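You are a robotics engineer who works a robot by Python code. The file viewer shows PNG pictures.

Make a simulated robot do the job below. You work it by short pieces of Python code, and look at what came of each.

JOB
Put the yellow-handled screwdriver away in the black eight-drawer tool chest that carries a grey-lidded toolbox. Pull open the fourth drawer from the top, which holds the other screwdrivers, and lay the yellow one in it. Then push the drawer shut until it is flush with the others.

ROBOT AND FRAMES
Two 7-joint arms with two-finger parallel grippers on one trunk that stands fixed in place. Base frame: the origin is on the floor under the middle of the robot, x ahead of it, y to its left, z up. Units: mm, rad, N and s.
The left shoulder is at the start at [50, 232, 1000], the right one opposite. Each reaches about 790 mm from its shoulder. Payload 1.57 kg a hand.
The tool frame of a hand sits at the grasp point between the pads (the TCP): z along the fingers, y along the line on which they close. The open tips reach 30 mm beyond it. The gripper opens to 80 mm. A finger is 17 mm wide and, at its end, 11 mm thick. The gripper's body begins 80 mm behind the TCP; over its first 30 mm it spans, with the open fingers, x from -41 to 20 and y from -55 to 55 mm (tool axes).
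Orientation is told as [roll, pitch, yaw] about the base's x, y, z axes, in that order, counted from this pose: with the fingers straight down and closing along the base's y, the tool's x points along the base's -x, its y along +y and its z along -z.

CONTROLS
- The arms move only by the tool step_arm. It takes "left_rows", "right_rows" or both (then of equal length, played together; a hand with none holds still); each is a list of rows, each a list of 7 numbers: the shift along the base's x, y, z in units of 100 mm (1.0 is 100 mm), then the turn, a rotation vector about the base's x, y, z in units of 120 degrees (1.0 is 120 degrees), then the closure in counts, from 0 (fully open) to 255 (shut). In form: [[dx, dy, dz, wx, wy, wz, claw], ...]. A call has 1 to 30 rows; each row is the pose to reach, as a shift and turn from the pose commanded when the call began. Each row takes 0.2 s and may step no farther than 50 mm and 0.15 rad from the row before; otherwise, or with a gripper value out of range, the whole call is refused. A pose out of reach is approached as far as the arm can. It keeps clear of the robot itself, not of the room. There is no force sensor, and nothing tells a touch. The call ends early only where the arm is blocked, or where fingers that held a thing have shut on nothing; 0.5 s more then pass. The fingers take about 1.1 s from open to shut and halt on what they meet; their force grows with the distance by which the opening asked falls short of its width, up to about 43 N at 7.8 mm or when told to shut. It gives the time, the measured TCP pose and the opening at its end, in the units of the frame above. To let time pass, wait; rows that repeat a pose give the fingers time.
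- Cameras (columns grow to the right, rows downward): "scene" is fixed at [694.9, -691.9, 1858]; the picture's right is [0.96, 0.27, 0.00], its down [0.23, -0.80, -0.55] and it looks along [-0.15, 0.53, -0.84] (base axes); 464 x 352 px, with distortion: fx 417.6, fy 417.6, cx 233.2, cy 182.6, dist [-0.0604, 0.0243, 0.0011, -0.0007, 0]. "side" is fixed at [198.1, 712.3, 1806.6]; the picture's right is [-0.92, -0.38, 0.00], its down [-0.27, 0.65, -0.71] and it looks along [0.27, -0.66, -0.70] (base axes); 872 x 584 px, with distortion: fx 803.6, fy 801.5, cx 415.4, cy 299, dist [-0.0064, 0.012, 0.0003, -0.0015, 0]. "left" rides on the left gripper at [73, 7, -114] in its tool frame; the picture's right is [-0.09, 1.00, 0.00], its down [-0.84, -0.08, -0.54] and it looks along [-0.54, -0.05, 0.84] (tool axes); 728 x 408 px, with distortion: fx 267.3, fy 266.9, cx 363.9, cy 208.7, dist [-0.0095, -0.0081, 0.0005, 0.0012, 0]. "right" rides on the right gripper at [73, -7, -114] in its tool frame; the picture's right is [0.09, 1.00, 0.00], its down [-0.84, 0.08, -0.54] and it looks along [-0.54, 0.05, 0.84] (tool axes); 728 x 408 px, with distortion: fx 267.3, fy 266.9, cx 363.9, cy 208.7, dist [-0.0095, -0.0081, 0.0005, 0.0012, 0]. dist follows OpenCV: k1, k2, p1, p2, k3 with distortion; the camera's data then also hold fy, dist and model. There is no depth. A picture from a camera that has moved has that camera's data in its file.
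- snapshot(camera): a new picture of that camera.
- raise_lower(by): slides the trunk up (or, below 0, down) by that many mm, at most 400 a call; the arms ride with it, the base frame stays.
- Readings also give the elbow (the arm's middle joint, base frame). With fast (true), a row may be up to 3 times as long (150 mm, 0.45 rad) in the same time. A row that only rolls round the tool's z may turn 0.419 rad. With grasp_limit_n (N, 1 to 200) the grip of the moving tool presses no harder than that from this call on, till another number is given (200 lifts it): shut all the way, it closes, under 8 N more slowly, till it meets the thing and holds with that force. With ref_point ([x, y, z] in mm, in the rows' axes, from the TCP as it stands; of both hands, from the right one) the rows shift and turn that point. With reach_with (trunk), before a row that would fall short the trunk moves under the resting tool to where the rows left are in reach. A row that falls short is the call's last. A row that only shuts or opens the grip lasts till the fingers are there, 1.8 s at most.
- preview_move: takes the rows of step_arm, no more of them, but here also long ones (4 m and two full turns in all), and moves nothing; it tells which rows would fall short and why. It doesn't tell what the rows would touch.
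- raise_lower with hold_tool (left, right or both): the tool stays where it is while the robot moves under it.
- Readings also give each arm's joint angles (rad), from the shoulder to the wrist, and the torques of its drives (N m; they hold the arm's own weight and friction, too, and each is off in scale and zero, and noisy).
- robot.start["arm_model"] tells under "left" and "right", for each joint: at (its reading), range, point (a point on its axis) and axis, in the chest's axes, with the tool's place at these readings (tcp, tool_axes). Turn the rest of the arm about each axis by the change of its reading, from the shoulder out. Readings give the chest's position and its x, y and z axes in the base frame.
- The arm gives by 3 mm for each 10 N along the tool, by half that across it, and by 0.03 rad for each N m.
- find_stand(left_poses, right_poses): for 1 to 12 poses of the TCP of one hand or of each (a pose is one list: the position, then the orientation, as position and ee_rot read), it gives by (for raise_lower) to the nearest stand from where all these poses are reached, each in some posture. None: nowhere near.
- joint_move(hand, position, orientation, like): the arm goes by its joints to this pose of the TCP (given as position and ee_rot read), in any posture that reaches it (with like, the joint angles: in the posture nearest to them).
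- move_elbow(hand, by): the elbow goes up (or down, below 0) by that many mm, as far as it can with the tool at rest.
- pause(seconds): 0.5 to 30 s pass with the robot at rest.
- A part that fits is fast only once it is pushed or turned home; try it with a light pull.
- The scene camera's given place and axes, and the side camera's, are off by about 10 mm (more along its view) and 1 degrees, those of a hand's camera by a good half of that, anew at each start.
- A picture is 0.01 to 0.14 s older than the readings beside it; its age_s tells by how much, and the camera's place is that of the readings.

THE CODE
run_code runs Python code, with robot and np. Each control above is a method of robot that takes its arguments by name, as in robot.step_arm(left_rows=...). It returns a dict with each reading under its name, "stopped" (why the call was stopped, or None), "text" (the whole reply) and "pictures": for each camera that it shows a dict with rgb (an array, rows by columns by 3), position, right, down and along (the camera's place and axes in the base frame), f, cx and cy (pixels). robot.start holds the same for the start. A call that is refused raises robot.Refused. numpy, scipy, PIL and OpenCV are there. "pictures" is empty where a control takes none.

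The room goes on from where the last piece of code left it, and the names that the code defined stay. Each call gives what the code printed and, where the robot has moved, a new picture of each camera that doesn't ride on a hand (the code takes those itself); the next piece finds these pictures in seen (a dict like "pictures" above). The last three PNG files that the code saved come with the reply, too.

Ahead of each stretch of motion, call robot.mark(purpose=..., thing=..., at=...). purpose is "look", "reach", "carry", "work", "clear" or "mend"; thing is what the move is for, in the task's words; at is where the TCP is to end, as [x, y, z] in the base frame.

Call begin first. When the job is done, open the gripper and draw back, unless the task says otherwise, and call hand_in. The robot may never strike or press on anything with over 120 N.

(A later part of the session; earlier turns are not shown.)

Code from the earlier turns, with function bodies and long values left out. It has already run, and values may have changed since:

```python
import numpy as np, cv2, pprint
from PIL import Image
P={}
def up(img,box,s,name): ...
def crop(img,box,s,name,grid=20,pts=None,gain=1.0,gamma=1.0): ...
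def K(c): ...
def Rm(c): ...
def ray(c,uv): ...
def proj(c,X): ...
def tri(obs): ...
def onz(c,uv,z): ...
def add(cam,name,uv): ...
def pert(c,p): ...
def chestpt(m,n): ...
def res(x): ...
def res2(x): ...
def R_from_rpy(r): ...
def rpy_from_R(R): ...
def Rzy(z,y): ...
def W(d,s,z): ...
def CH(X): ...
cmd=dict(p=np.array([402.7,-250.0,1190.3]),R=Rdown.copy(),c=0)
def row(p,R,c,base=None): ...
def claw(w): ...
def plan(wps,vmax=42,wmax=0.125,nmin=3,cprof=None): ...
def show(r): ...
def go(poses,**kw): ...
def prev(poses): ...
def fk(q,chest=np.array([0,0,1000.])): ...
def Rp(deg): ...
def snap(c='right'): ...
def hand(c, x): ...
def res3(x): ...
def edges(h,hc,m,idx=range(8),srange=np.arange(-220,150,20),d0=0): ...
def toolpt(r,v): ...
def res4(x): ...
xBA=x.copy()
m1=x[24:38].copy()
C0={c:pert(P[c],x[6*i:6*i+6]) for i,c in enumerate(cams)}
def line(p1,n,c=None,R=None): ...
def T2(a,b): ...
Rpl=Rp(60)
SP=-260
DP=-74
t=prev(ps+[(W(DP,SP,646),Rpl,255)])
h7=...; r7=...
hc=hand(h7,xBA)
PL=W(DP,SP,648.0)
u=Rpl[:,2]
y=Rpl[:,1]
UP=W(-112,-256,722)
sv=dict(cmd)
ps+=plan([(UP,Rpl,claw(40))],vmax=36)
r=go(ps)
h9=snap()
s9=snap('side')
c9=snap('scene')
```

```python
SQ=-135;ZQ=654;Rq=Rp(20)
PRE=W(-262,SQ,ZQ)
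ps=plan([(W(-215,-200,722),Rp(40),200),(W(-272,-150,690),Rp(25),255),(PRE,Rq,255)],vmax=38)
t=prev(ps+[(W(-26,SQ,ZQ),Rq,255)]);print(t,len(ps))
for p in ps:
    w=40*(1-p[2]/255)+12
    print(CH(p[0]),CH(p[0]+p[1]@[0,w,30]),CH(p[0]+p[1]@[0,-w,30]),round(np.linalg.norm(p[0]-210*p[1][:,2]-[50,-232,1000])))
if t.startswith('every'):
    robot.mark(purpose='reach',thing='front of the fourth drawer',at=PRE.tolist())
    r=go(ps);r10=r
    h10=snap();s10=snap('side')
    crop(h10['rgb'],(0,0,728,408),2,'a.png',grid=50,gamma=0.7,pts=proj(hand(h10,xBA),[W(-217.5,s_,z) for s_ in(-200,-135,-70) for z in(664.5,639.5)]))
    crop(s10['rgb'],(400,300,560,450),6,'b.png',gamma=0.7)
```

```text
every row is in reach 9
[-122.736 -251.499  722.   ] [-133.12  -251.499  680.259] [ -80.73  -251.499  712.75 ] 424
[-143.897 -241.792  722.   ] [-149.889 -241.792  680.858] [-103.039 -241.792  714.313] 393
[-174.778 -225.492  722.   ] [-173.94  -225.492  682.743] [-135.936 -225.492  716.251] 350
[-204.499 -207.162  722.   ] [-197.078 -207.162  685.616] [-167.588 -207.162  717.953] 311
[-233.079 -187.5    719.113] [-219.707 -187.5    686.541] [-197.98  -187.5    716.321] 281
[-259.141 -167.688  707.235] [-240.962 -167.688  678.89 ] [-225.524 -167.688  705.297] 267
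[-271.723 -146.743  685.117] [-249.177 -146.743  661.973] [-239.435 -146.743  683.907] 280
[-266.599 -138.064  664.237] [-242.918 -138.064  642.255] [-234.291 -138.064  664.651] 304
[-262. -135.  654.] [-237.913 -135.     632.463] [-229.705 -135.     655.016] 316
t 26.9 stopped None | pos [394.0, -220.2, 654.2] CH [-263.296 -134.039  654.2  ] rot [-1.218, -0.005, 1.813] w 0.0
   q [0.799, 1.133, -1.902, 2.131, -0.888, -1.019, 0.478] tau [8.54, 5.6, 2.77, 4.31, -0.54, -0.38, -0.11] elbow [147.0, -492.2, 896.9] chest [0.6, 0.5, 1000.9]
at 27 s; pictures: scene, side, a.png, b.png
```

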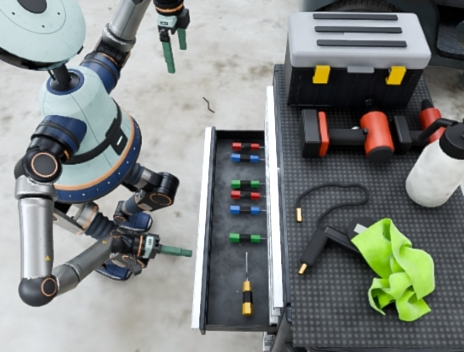

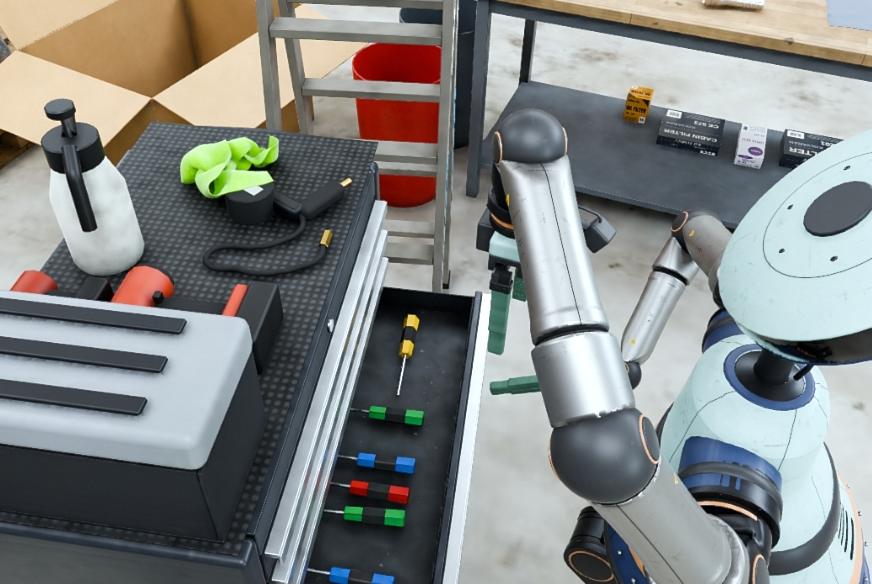

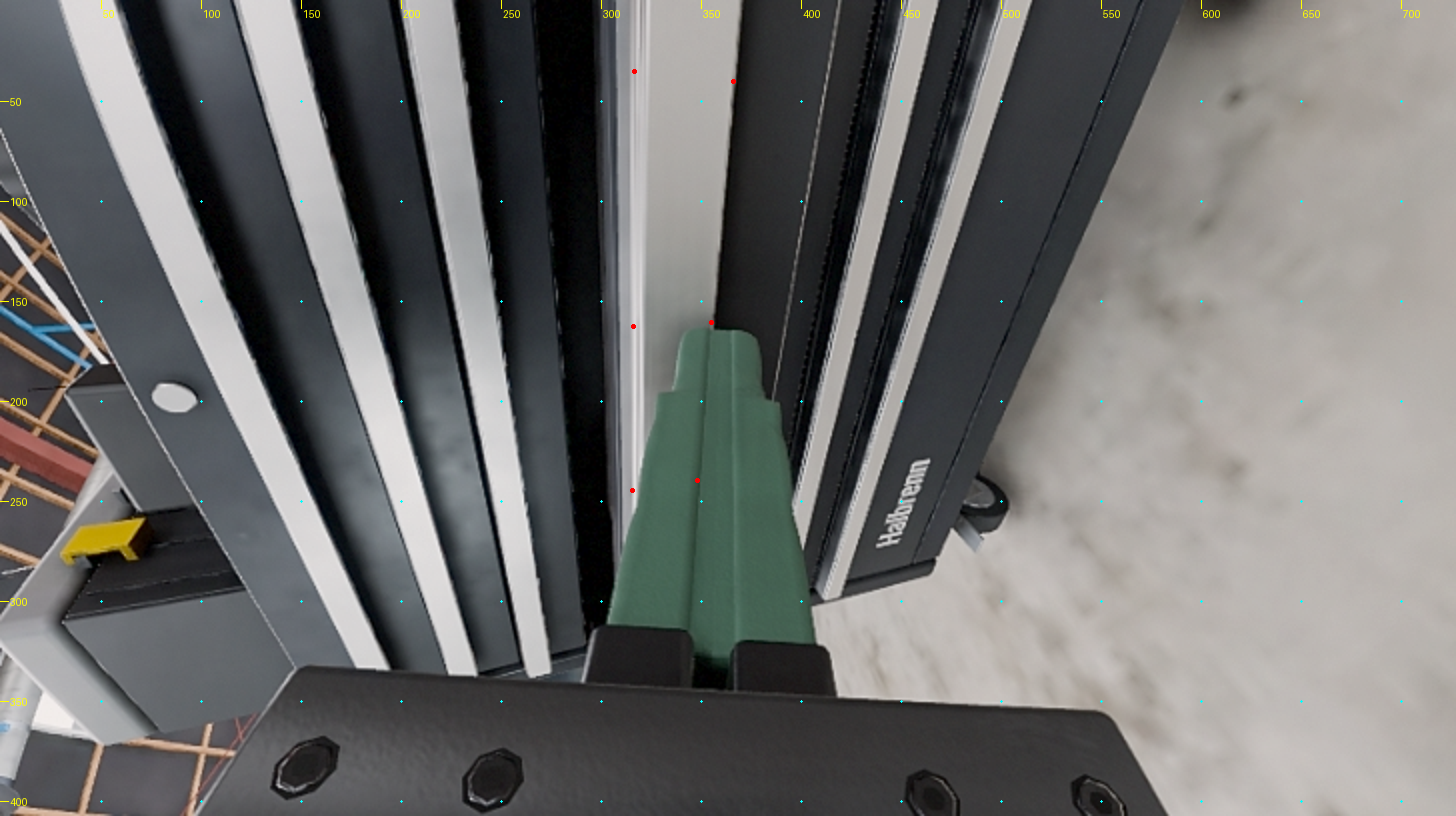

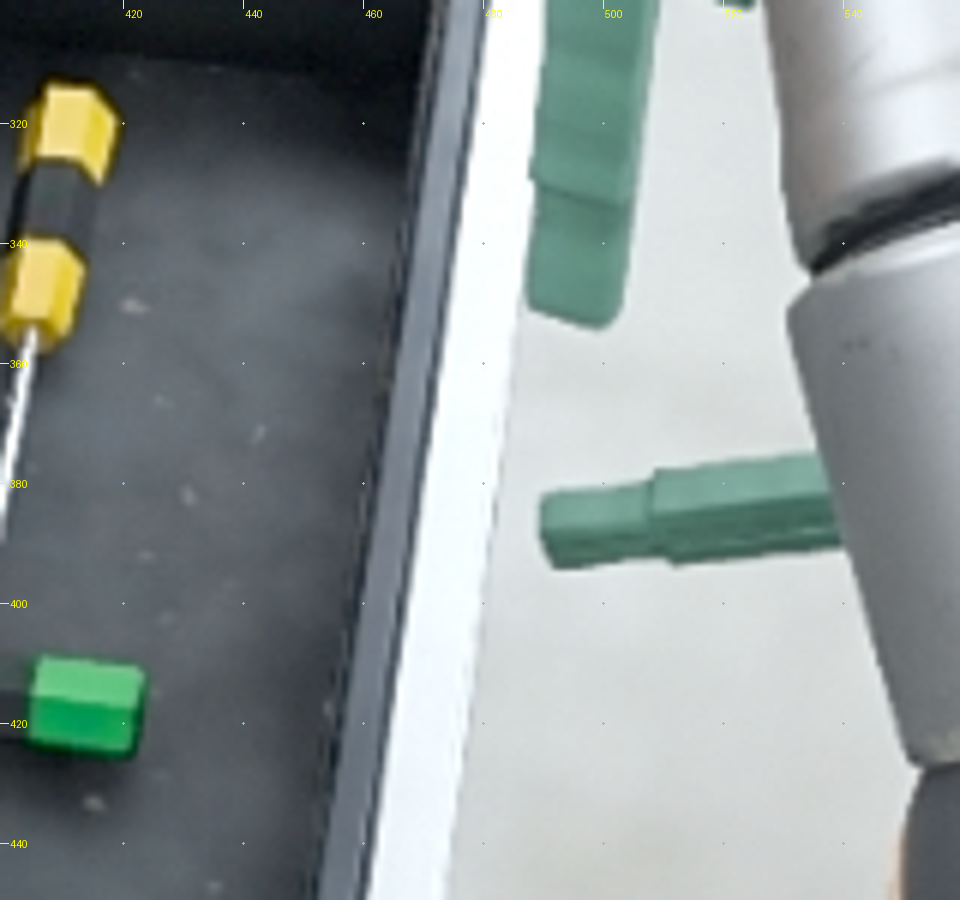

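```python
END=W(-26,SQ,ZQ+1)
ps=line(END,17)
robot.mark(purpose='work',thing='fourth drawer, pushed shut',at=END.tolist())
r=go(ps);r11=r
h11=snap();s11=snap('side');c11=snap('scene')
crop(h11['rgb'],(0,0,728,408),2,'a.png',grid=50,gamma=0.7,pts=proj(hand(h11,xBA),[W(0,s_,z-k) for s_ in(-190,-135,-70) for z in m1[6:14] for k in(0,24.1)]))
both=np.concatenate([P['side']['rgb'][190:390,340:410],s11['rgb'][190:390,340:410]],1)
crop(both,(0,0,140,200),7,'b.png',grid=0,gamma=1.5)
both=np.concatenate([P['scene']['rgb'][285:352,250:300],c11['rgb'][285:352,250:300]],1)
crop(both,(0,0,100,67),12,'c.png',grid=0,gamma=1.5)
```

```text
t 30.6 stopped None | pos [618.8, -166.0, 654.9] CH [ -32.055 -134.481  654.9  ] rot [-1.227, -0.004, 1.812] w 0.0
   q [1.051, 0.646, -1.744, 1.414, -0.513, -0.627, 0.426] tau [21.71, -1.53, 8.87, -2.51, -0.66, -0.22, -0.07] elbow [265.5, -395.4, 872.6] chest [-1.0, 1.0, 1001.3]
at 31 s; pictures: scene, side, a.png, b.png, c.png
```

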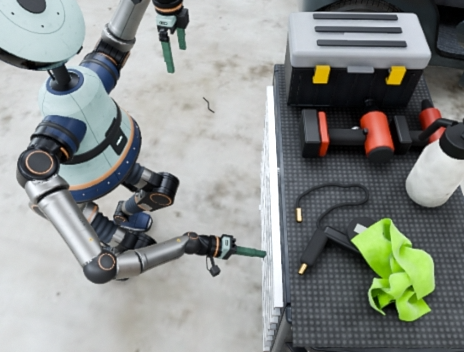

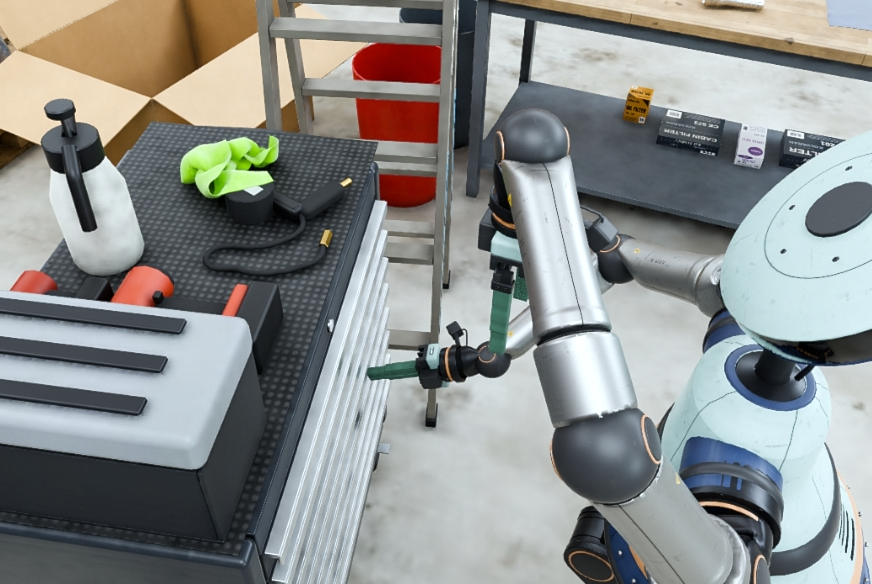

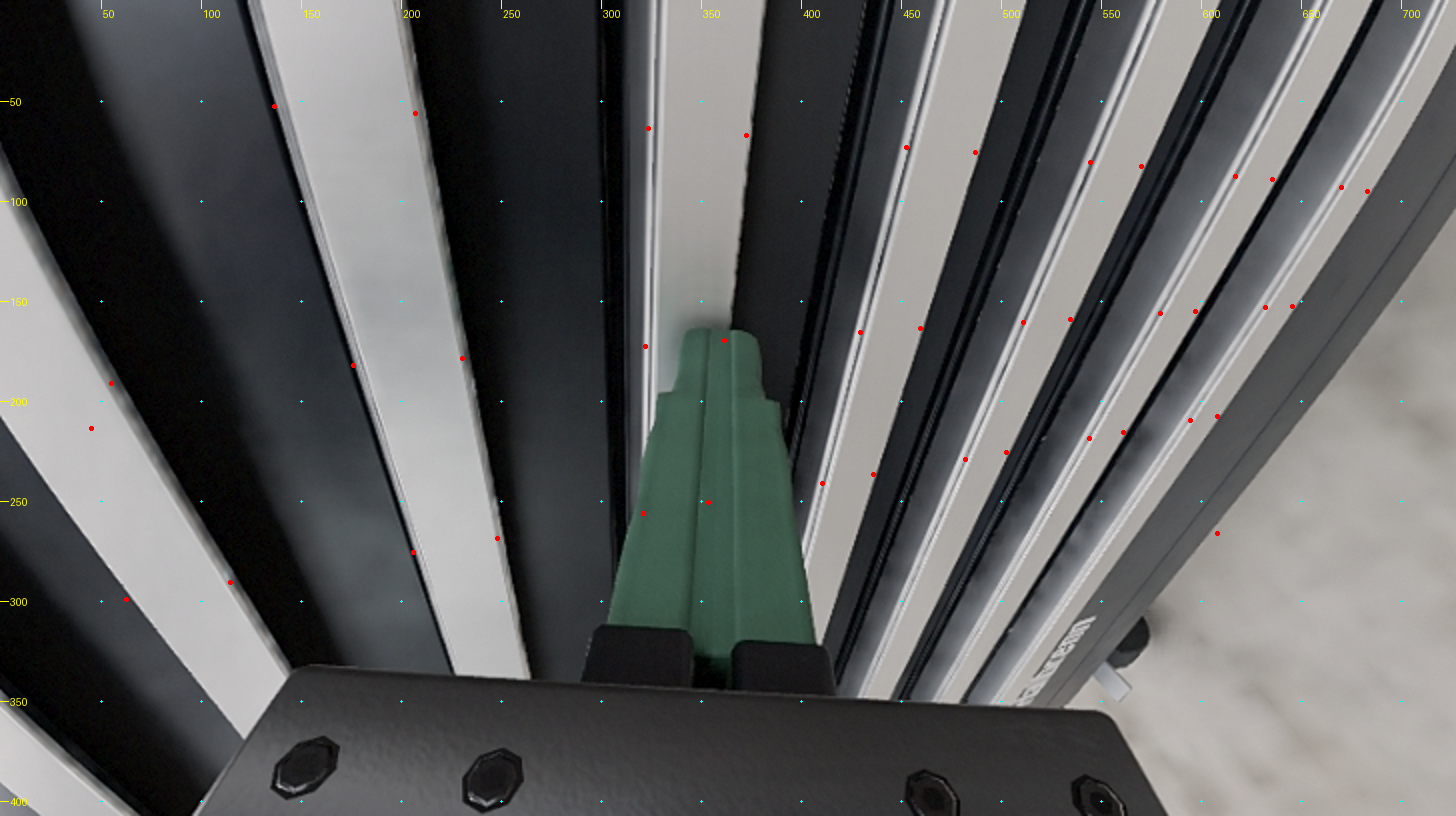

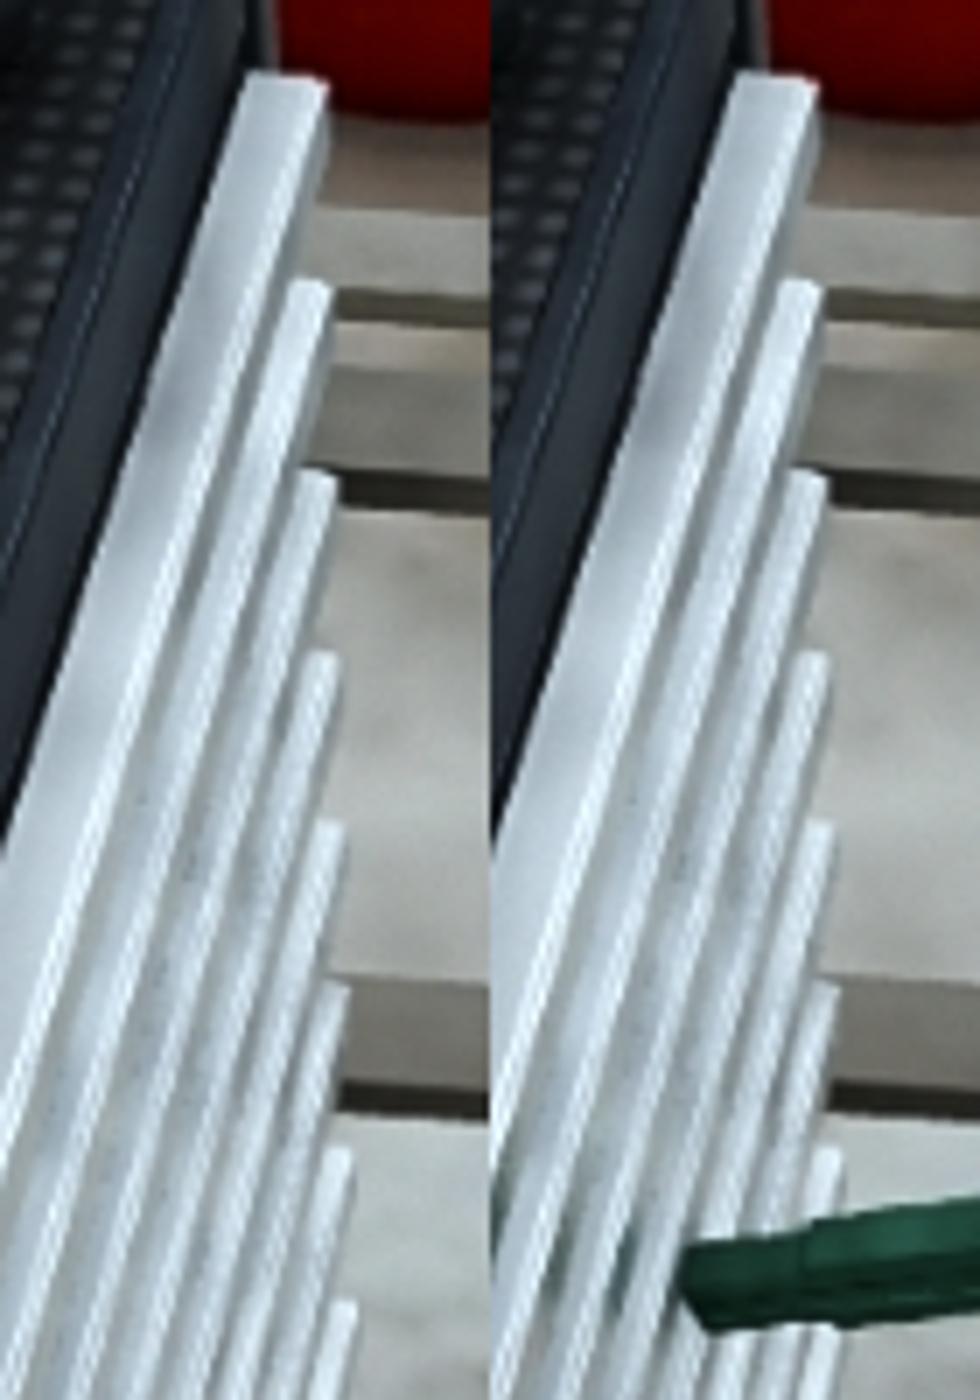

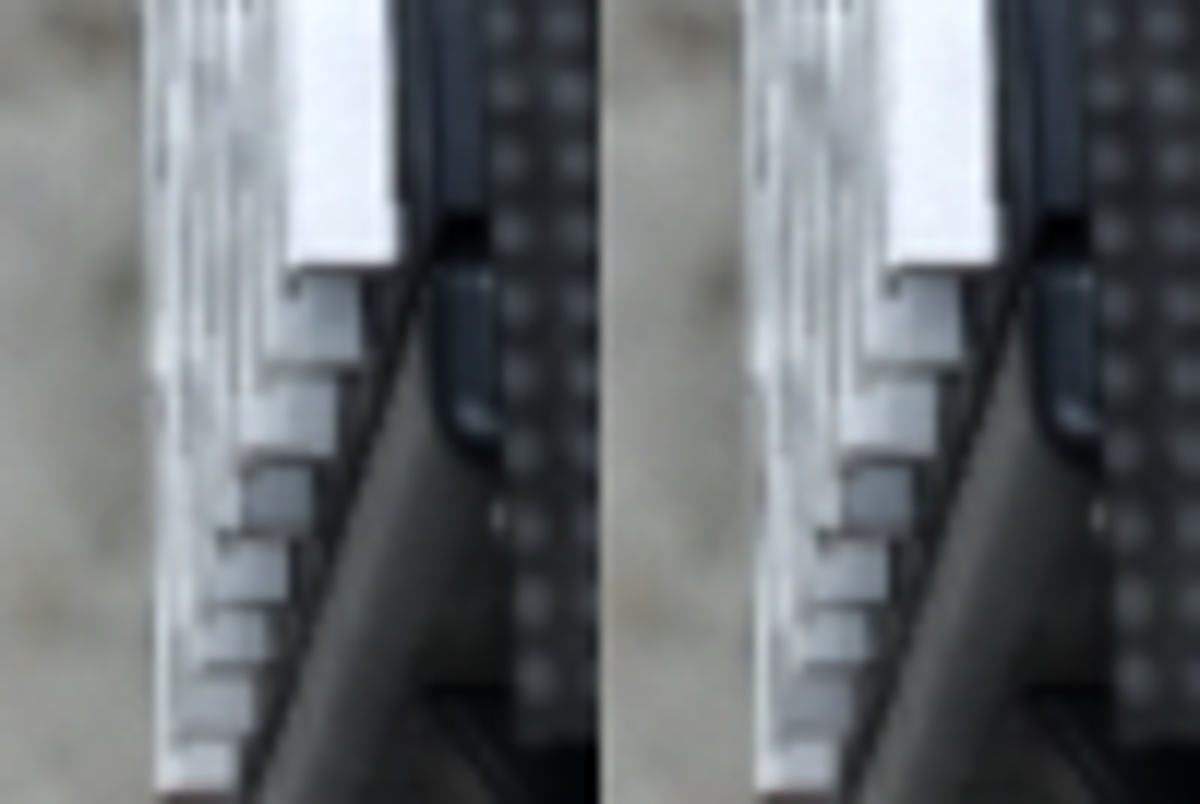

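```python
BACK=W(-170,SQ-15,700)
ps=plan([(W(-60,SQ-1,660),Rq,235),(BACK,Rq,0)],vmax=30)
t=prev(ps);print(t,len(ps))
if t.startswith('every'):
    robot.mark(purpose='clear',thing='fourth drawer',at=BACK.tolist())
    r=go(ps)
    h12=snap();s12=snap('side');c12=snap('scene')
    def edge(img,v0,v1):
        g=img[v0:v1,378:398].astype(float).mean((0,2));d=-np.diff(g);k=d.argmax();w=np.maximum(d[k-2:k+3],0);return 378.5+k+(w*np.arange(-2,3)).sum()/w.sum()
    for i,(v0,v1) in enumerate([(202,206),(232,236),(259,262),(284,289),(309,313),(332,336)]): print('pull',i+1,'shift px',round(edge(s12['rgb'],v0,v1)-edge(P['side']['rgb'],v0,v1),2))
    crop(h12['rgb'],(0,0,728,408),2,'a.png',grid=0,gamma=0.7)
    df=np.clip(np.abs(s12['rgb'].astype(int)-P['side']['rgb'])*4,0,255).astype(np.uint8);Image.fromarray(df).save('b.png')
    df=np.clip(np.abs(c12['rgb'].astype(int)-P['scene']['rgb'])*4,0,255).astype(np.uint8);crop(df,(0,0,464,352),2,'c.png',grid=0)
```

```text
every row is in reach 8
t 32.6 stopped None | pos [488.6, -215.2, 700.2] CH [-170.193 -151.529  700.2  ] rot [-1.225, 0.001, 1.807] w 80.2
   q [1.035, 1.07, -1.822, 2.04, -0.571, -0.852, 0.349] tau [10.84, 3.54, 4.84, 2.15, -0.62, -0.29, -0.06] elbow [185.5, -480.3, 912.7] chest [0.3, -0.5, 1001.1]
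pull 1 shift px 0.01
pull 2 shift px -0.01
pull 3 shift px 0.01
pull 4 shift px -0.02
pull 5 shift px -7.05
pull 6 shift px -0.0
at 33 s; pictures: scene, side, a.png, b.png, c.png
```

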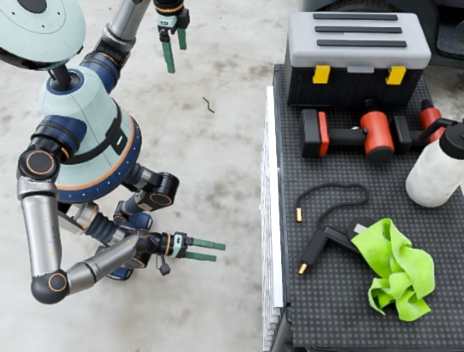

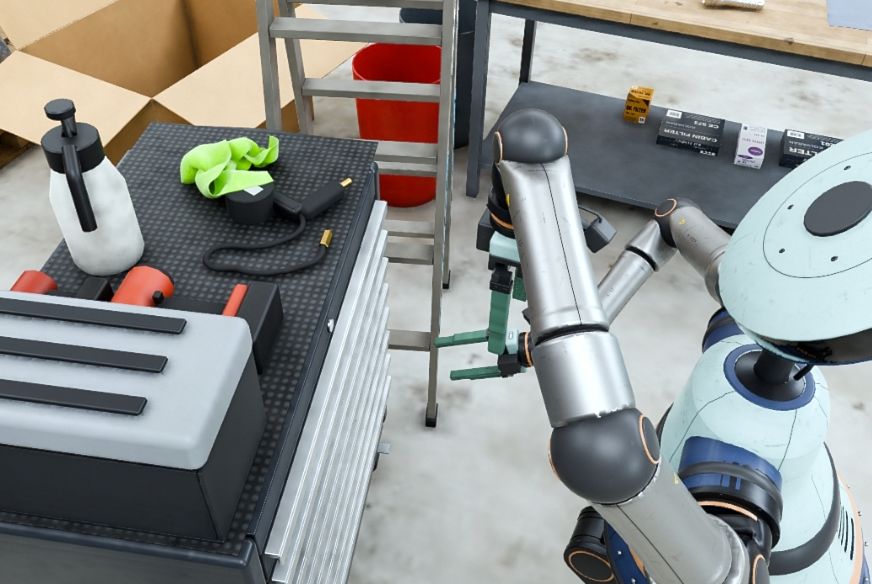

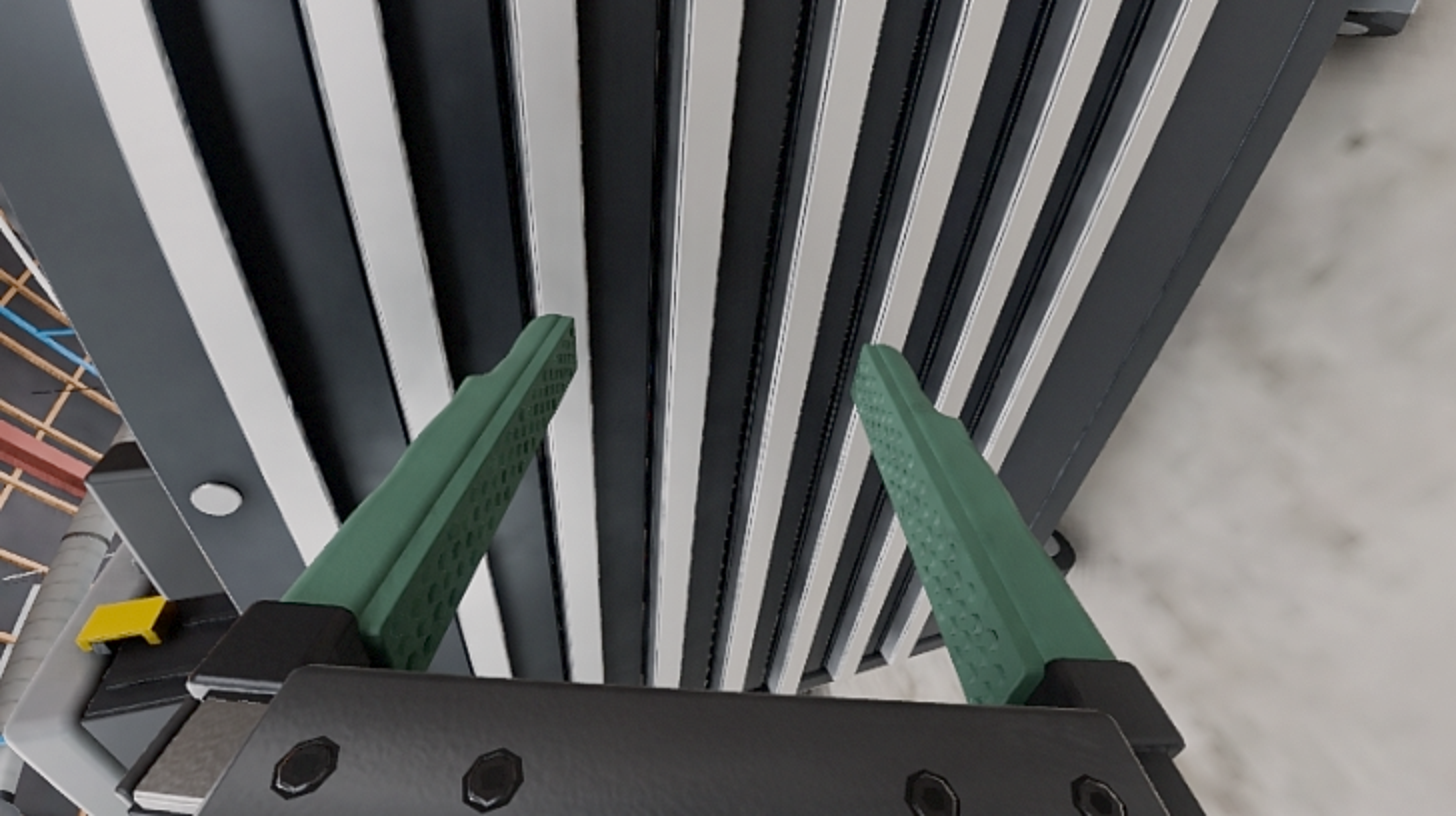

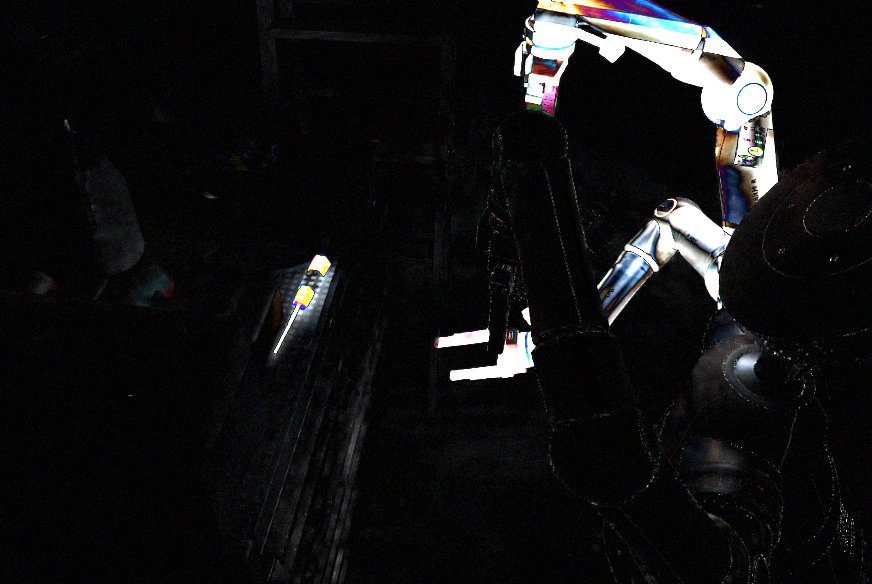

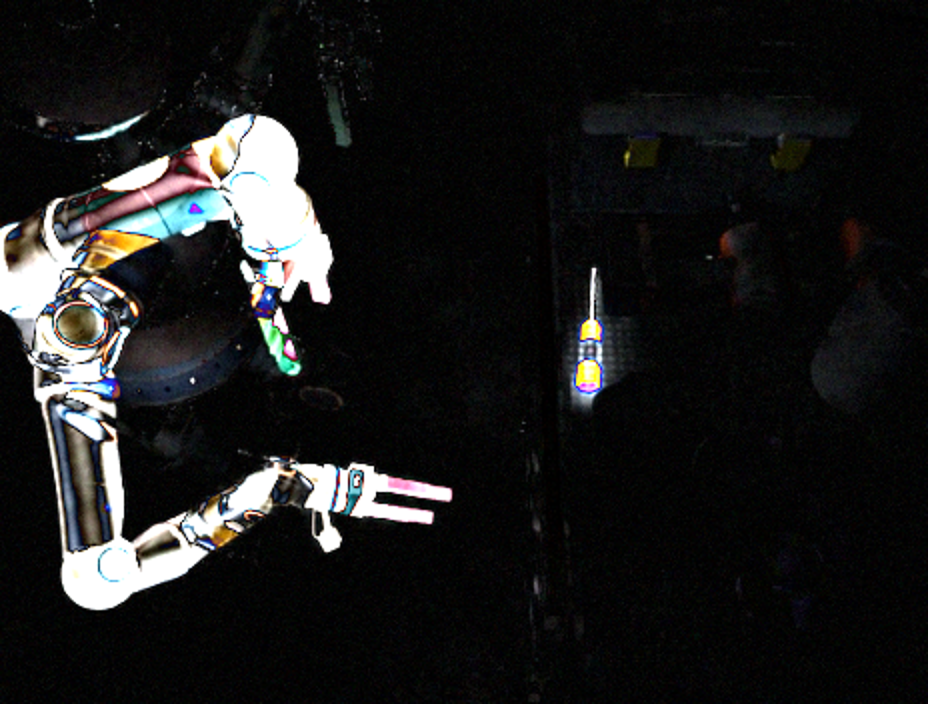

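```python
for im in(P['side']['rgb'],s12['rgb']): print(np.round(im[309:313,378:398].astype(float).mean((0,2))))
```

```text
[211. 228. 217. 215. 190. 192. 219. 233. 240. 236. 216. 191. 199. 200. 200. 201. 200. 200. 200. 201.]
[210. 226. 215. 214. 189. 192. 218. 233. 239. 236. 216. 192. 199. 200. 199. 199. 200. 200. 200. 200.]
at 33 s; pictures: none, as the robot has not moved
```

Request:
hand_in()

```text
Handed in.
```

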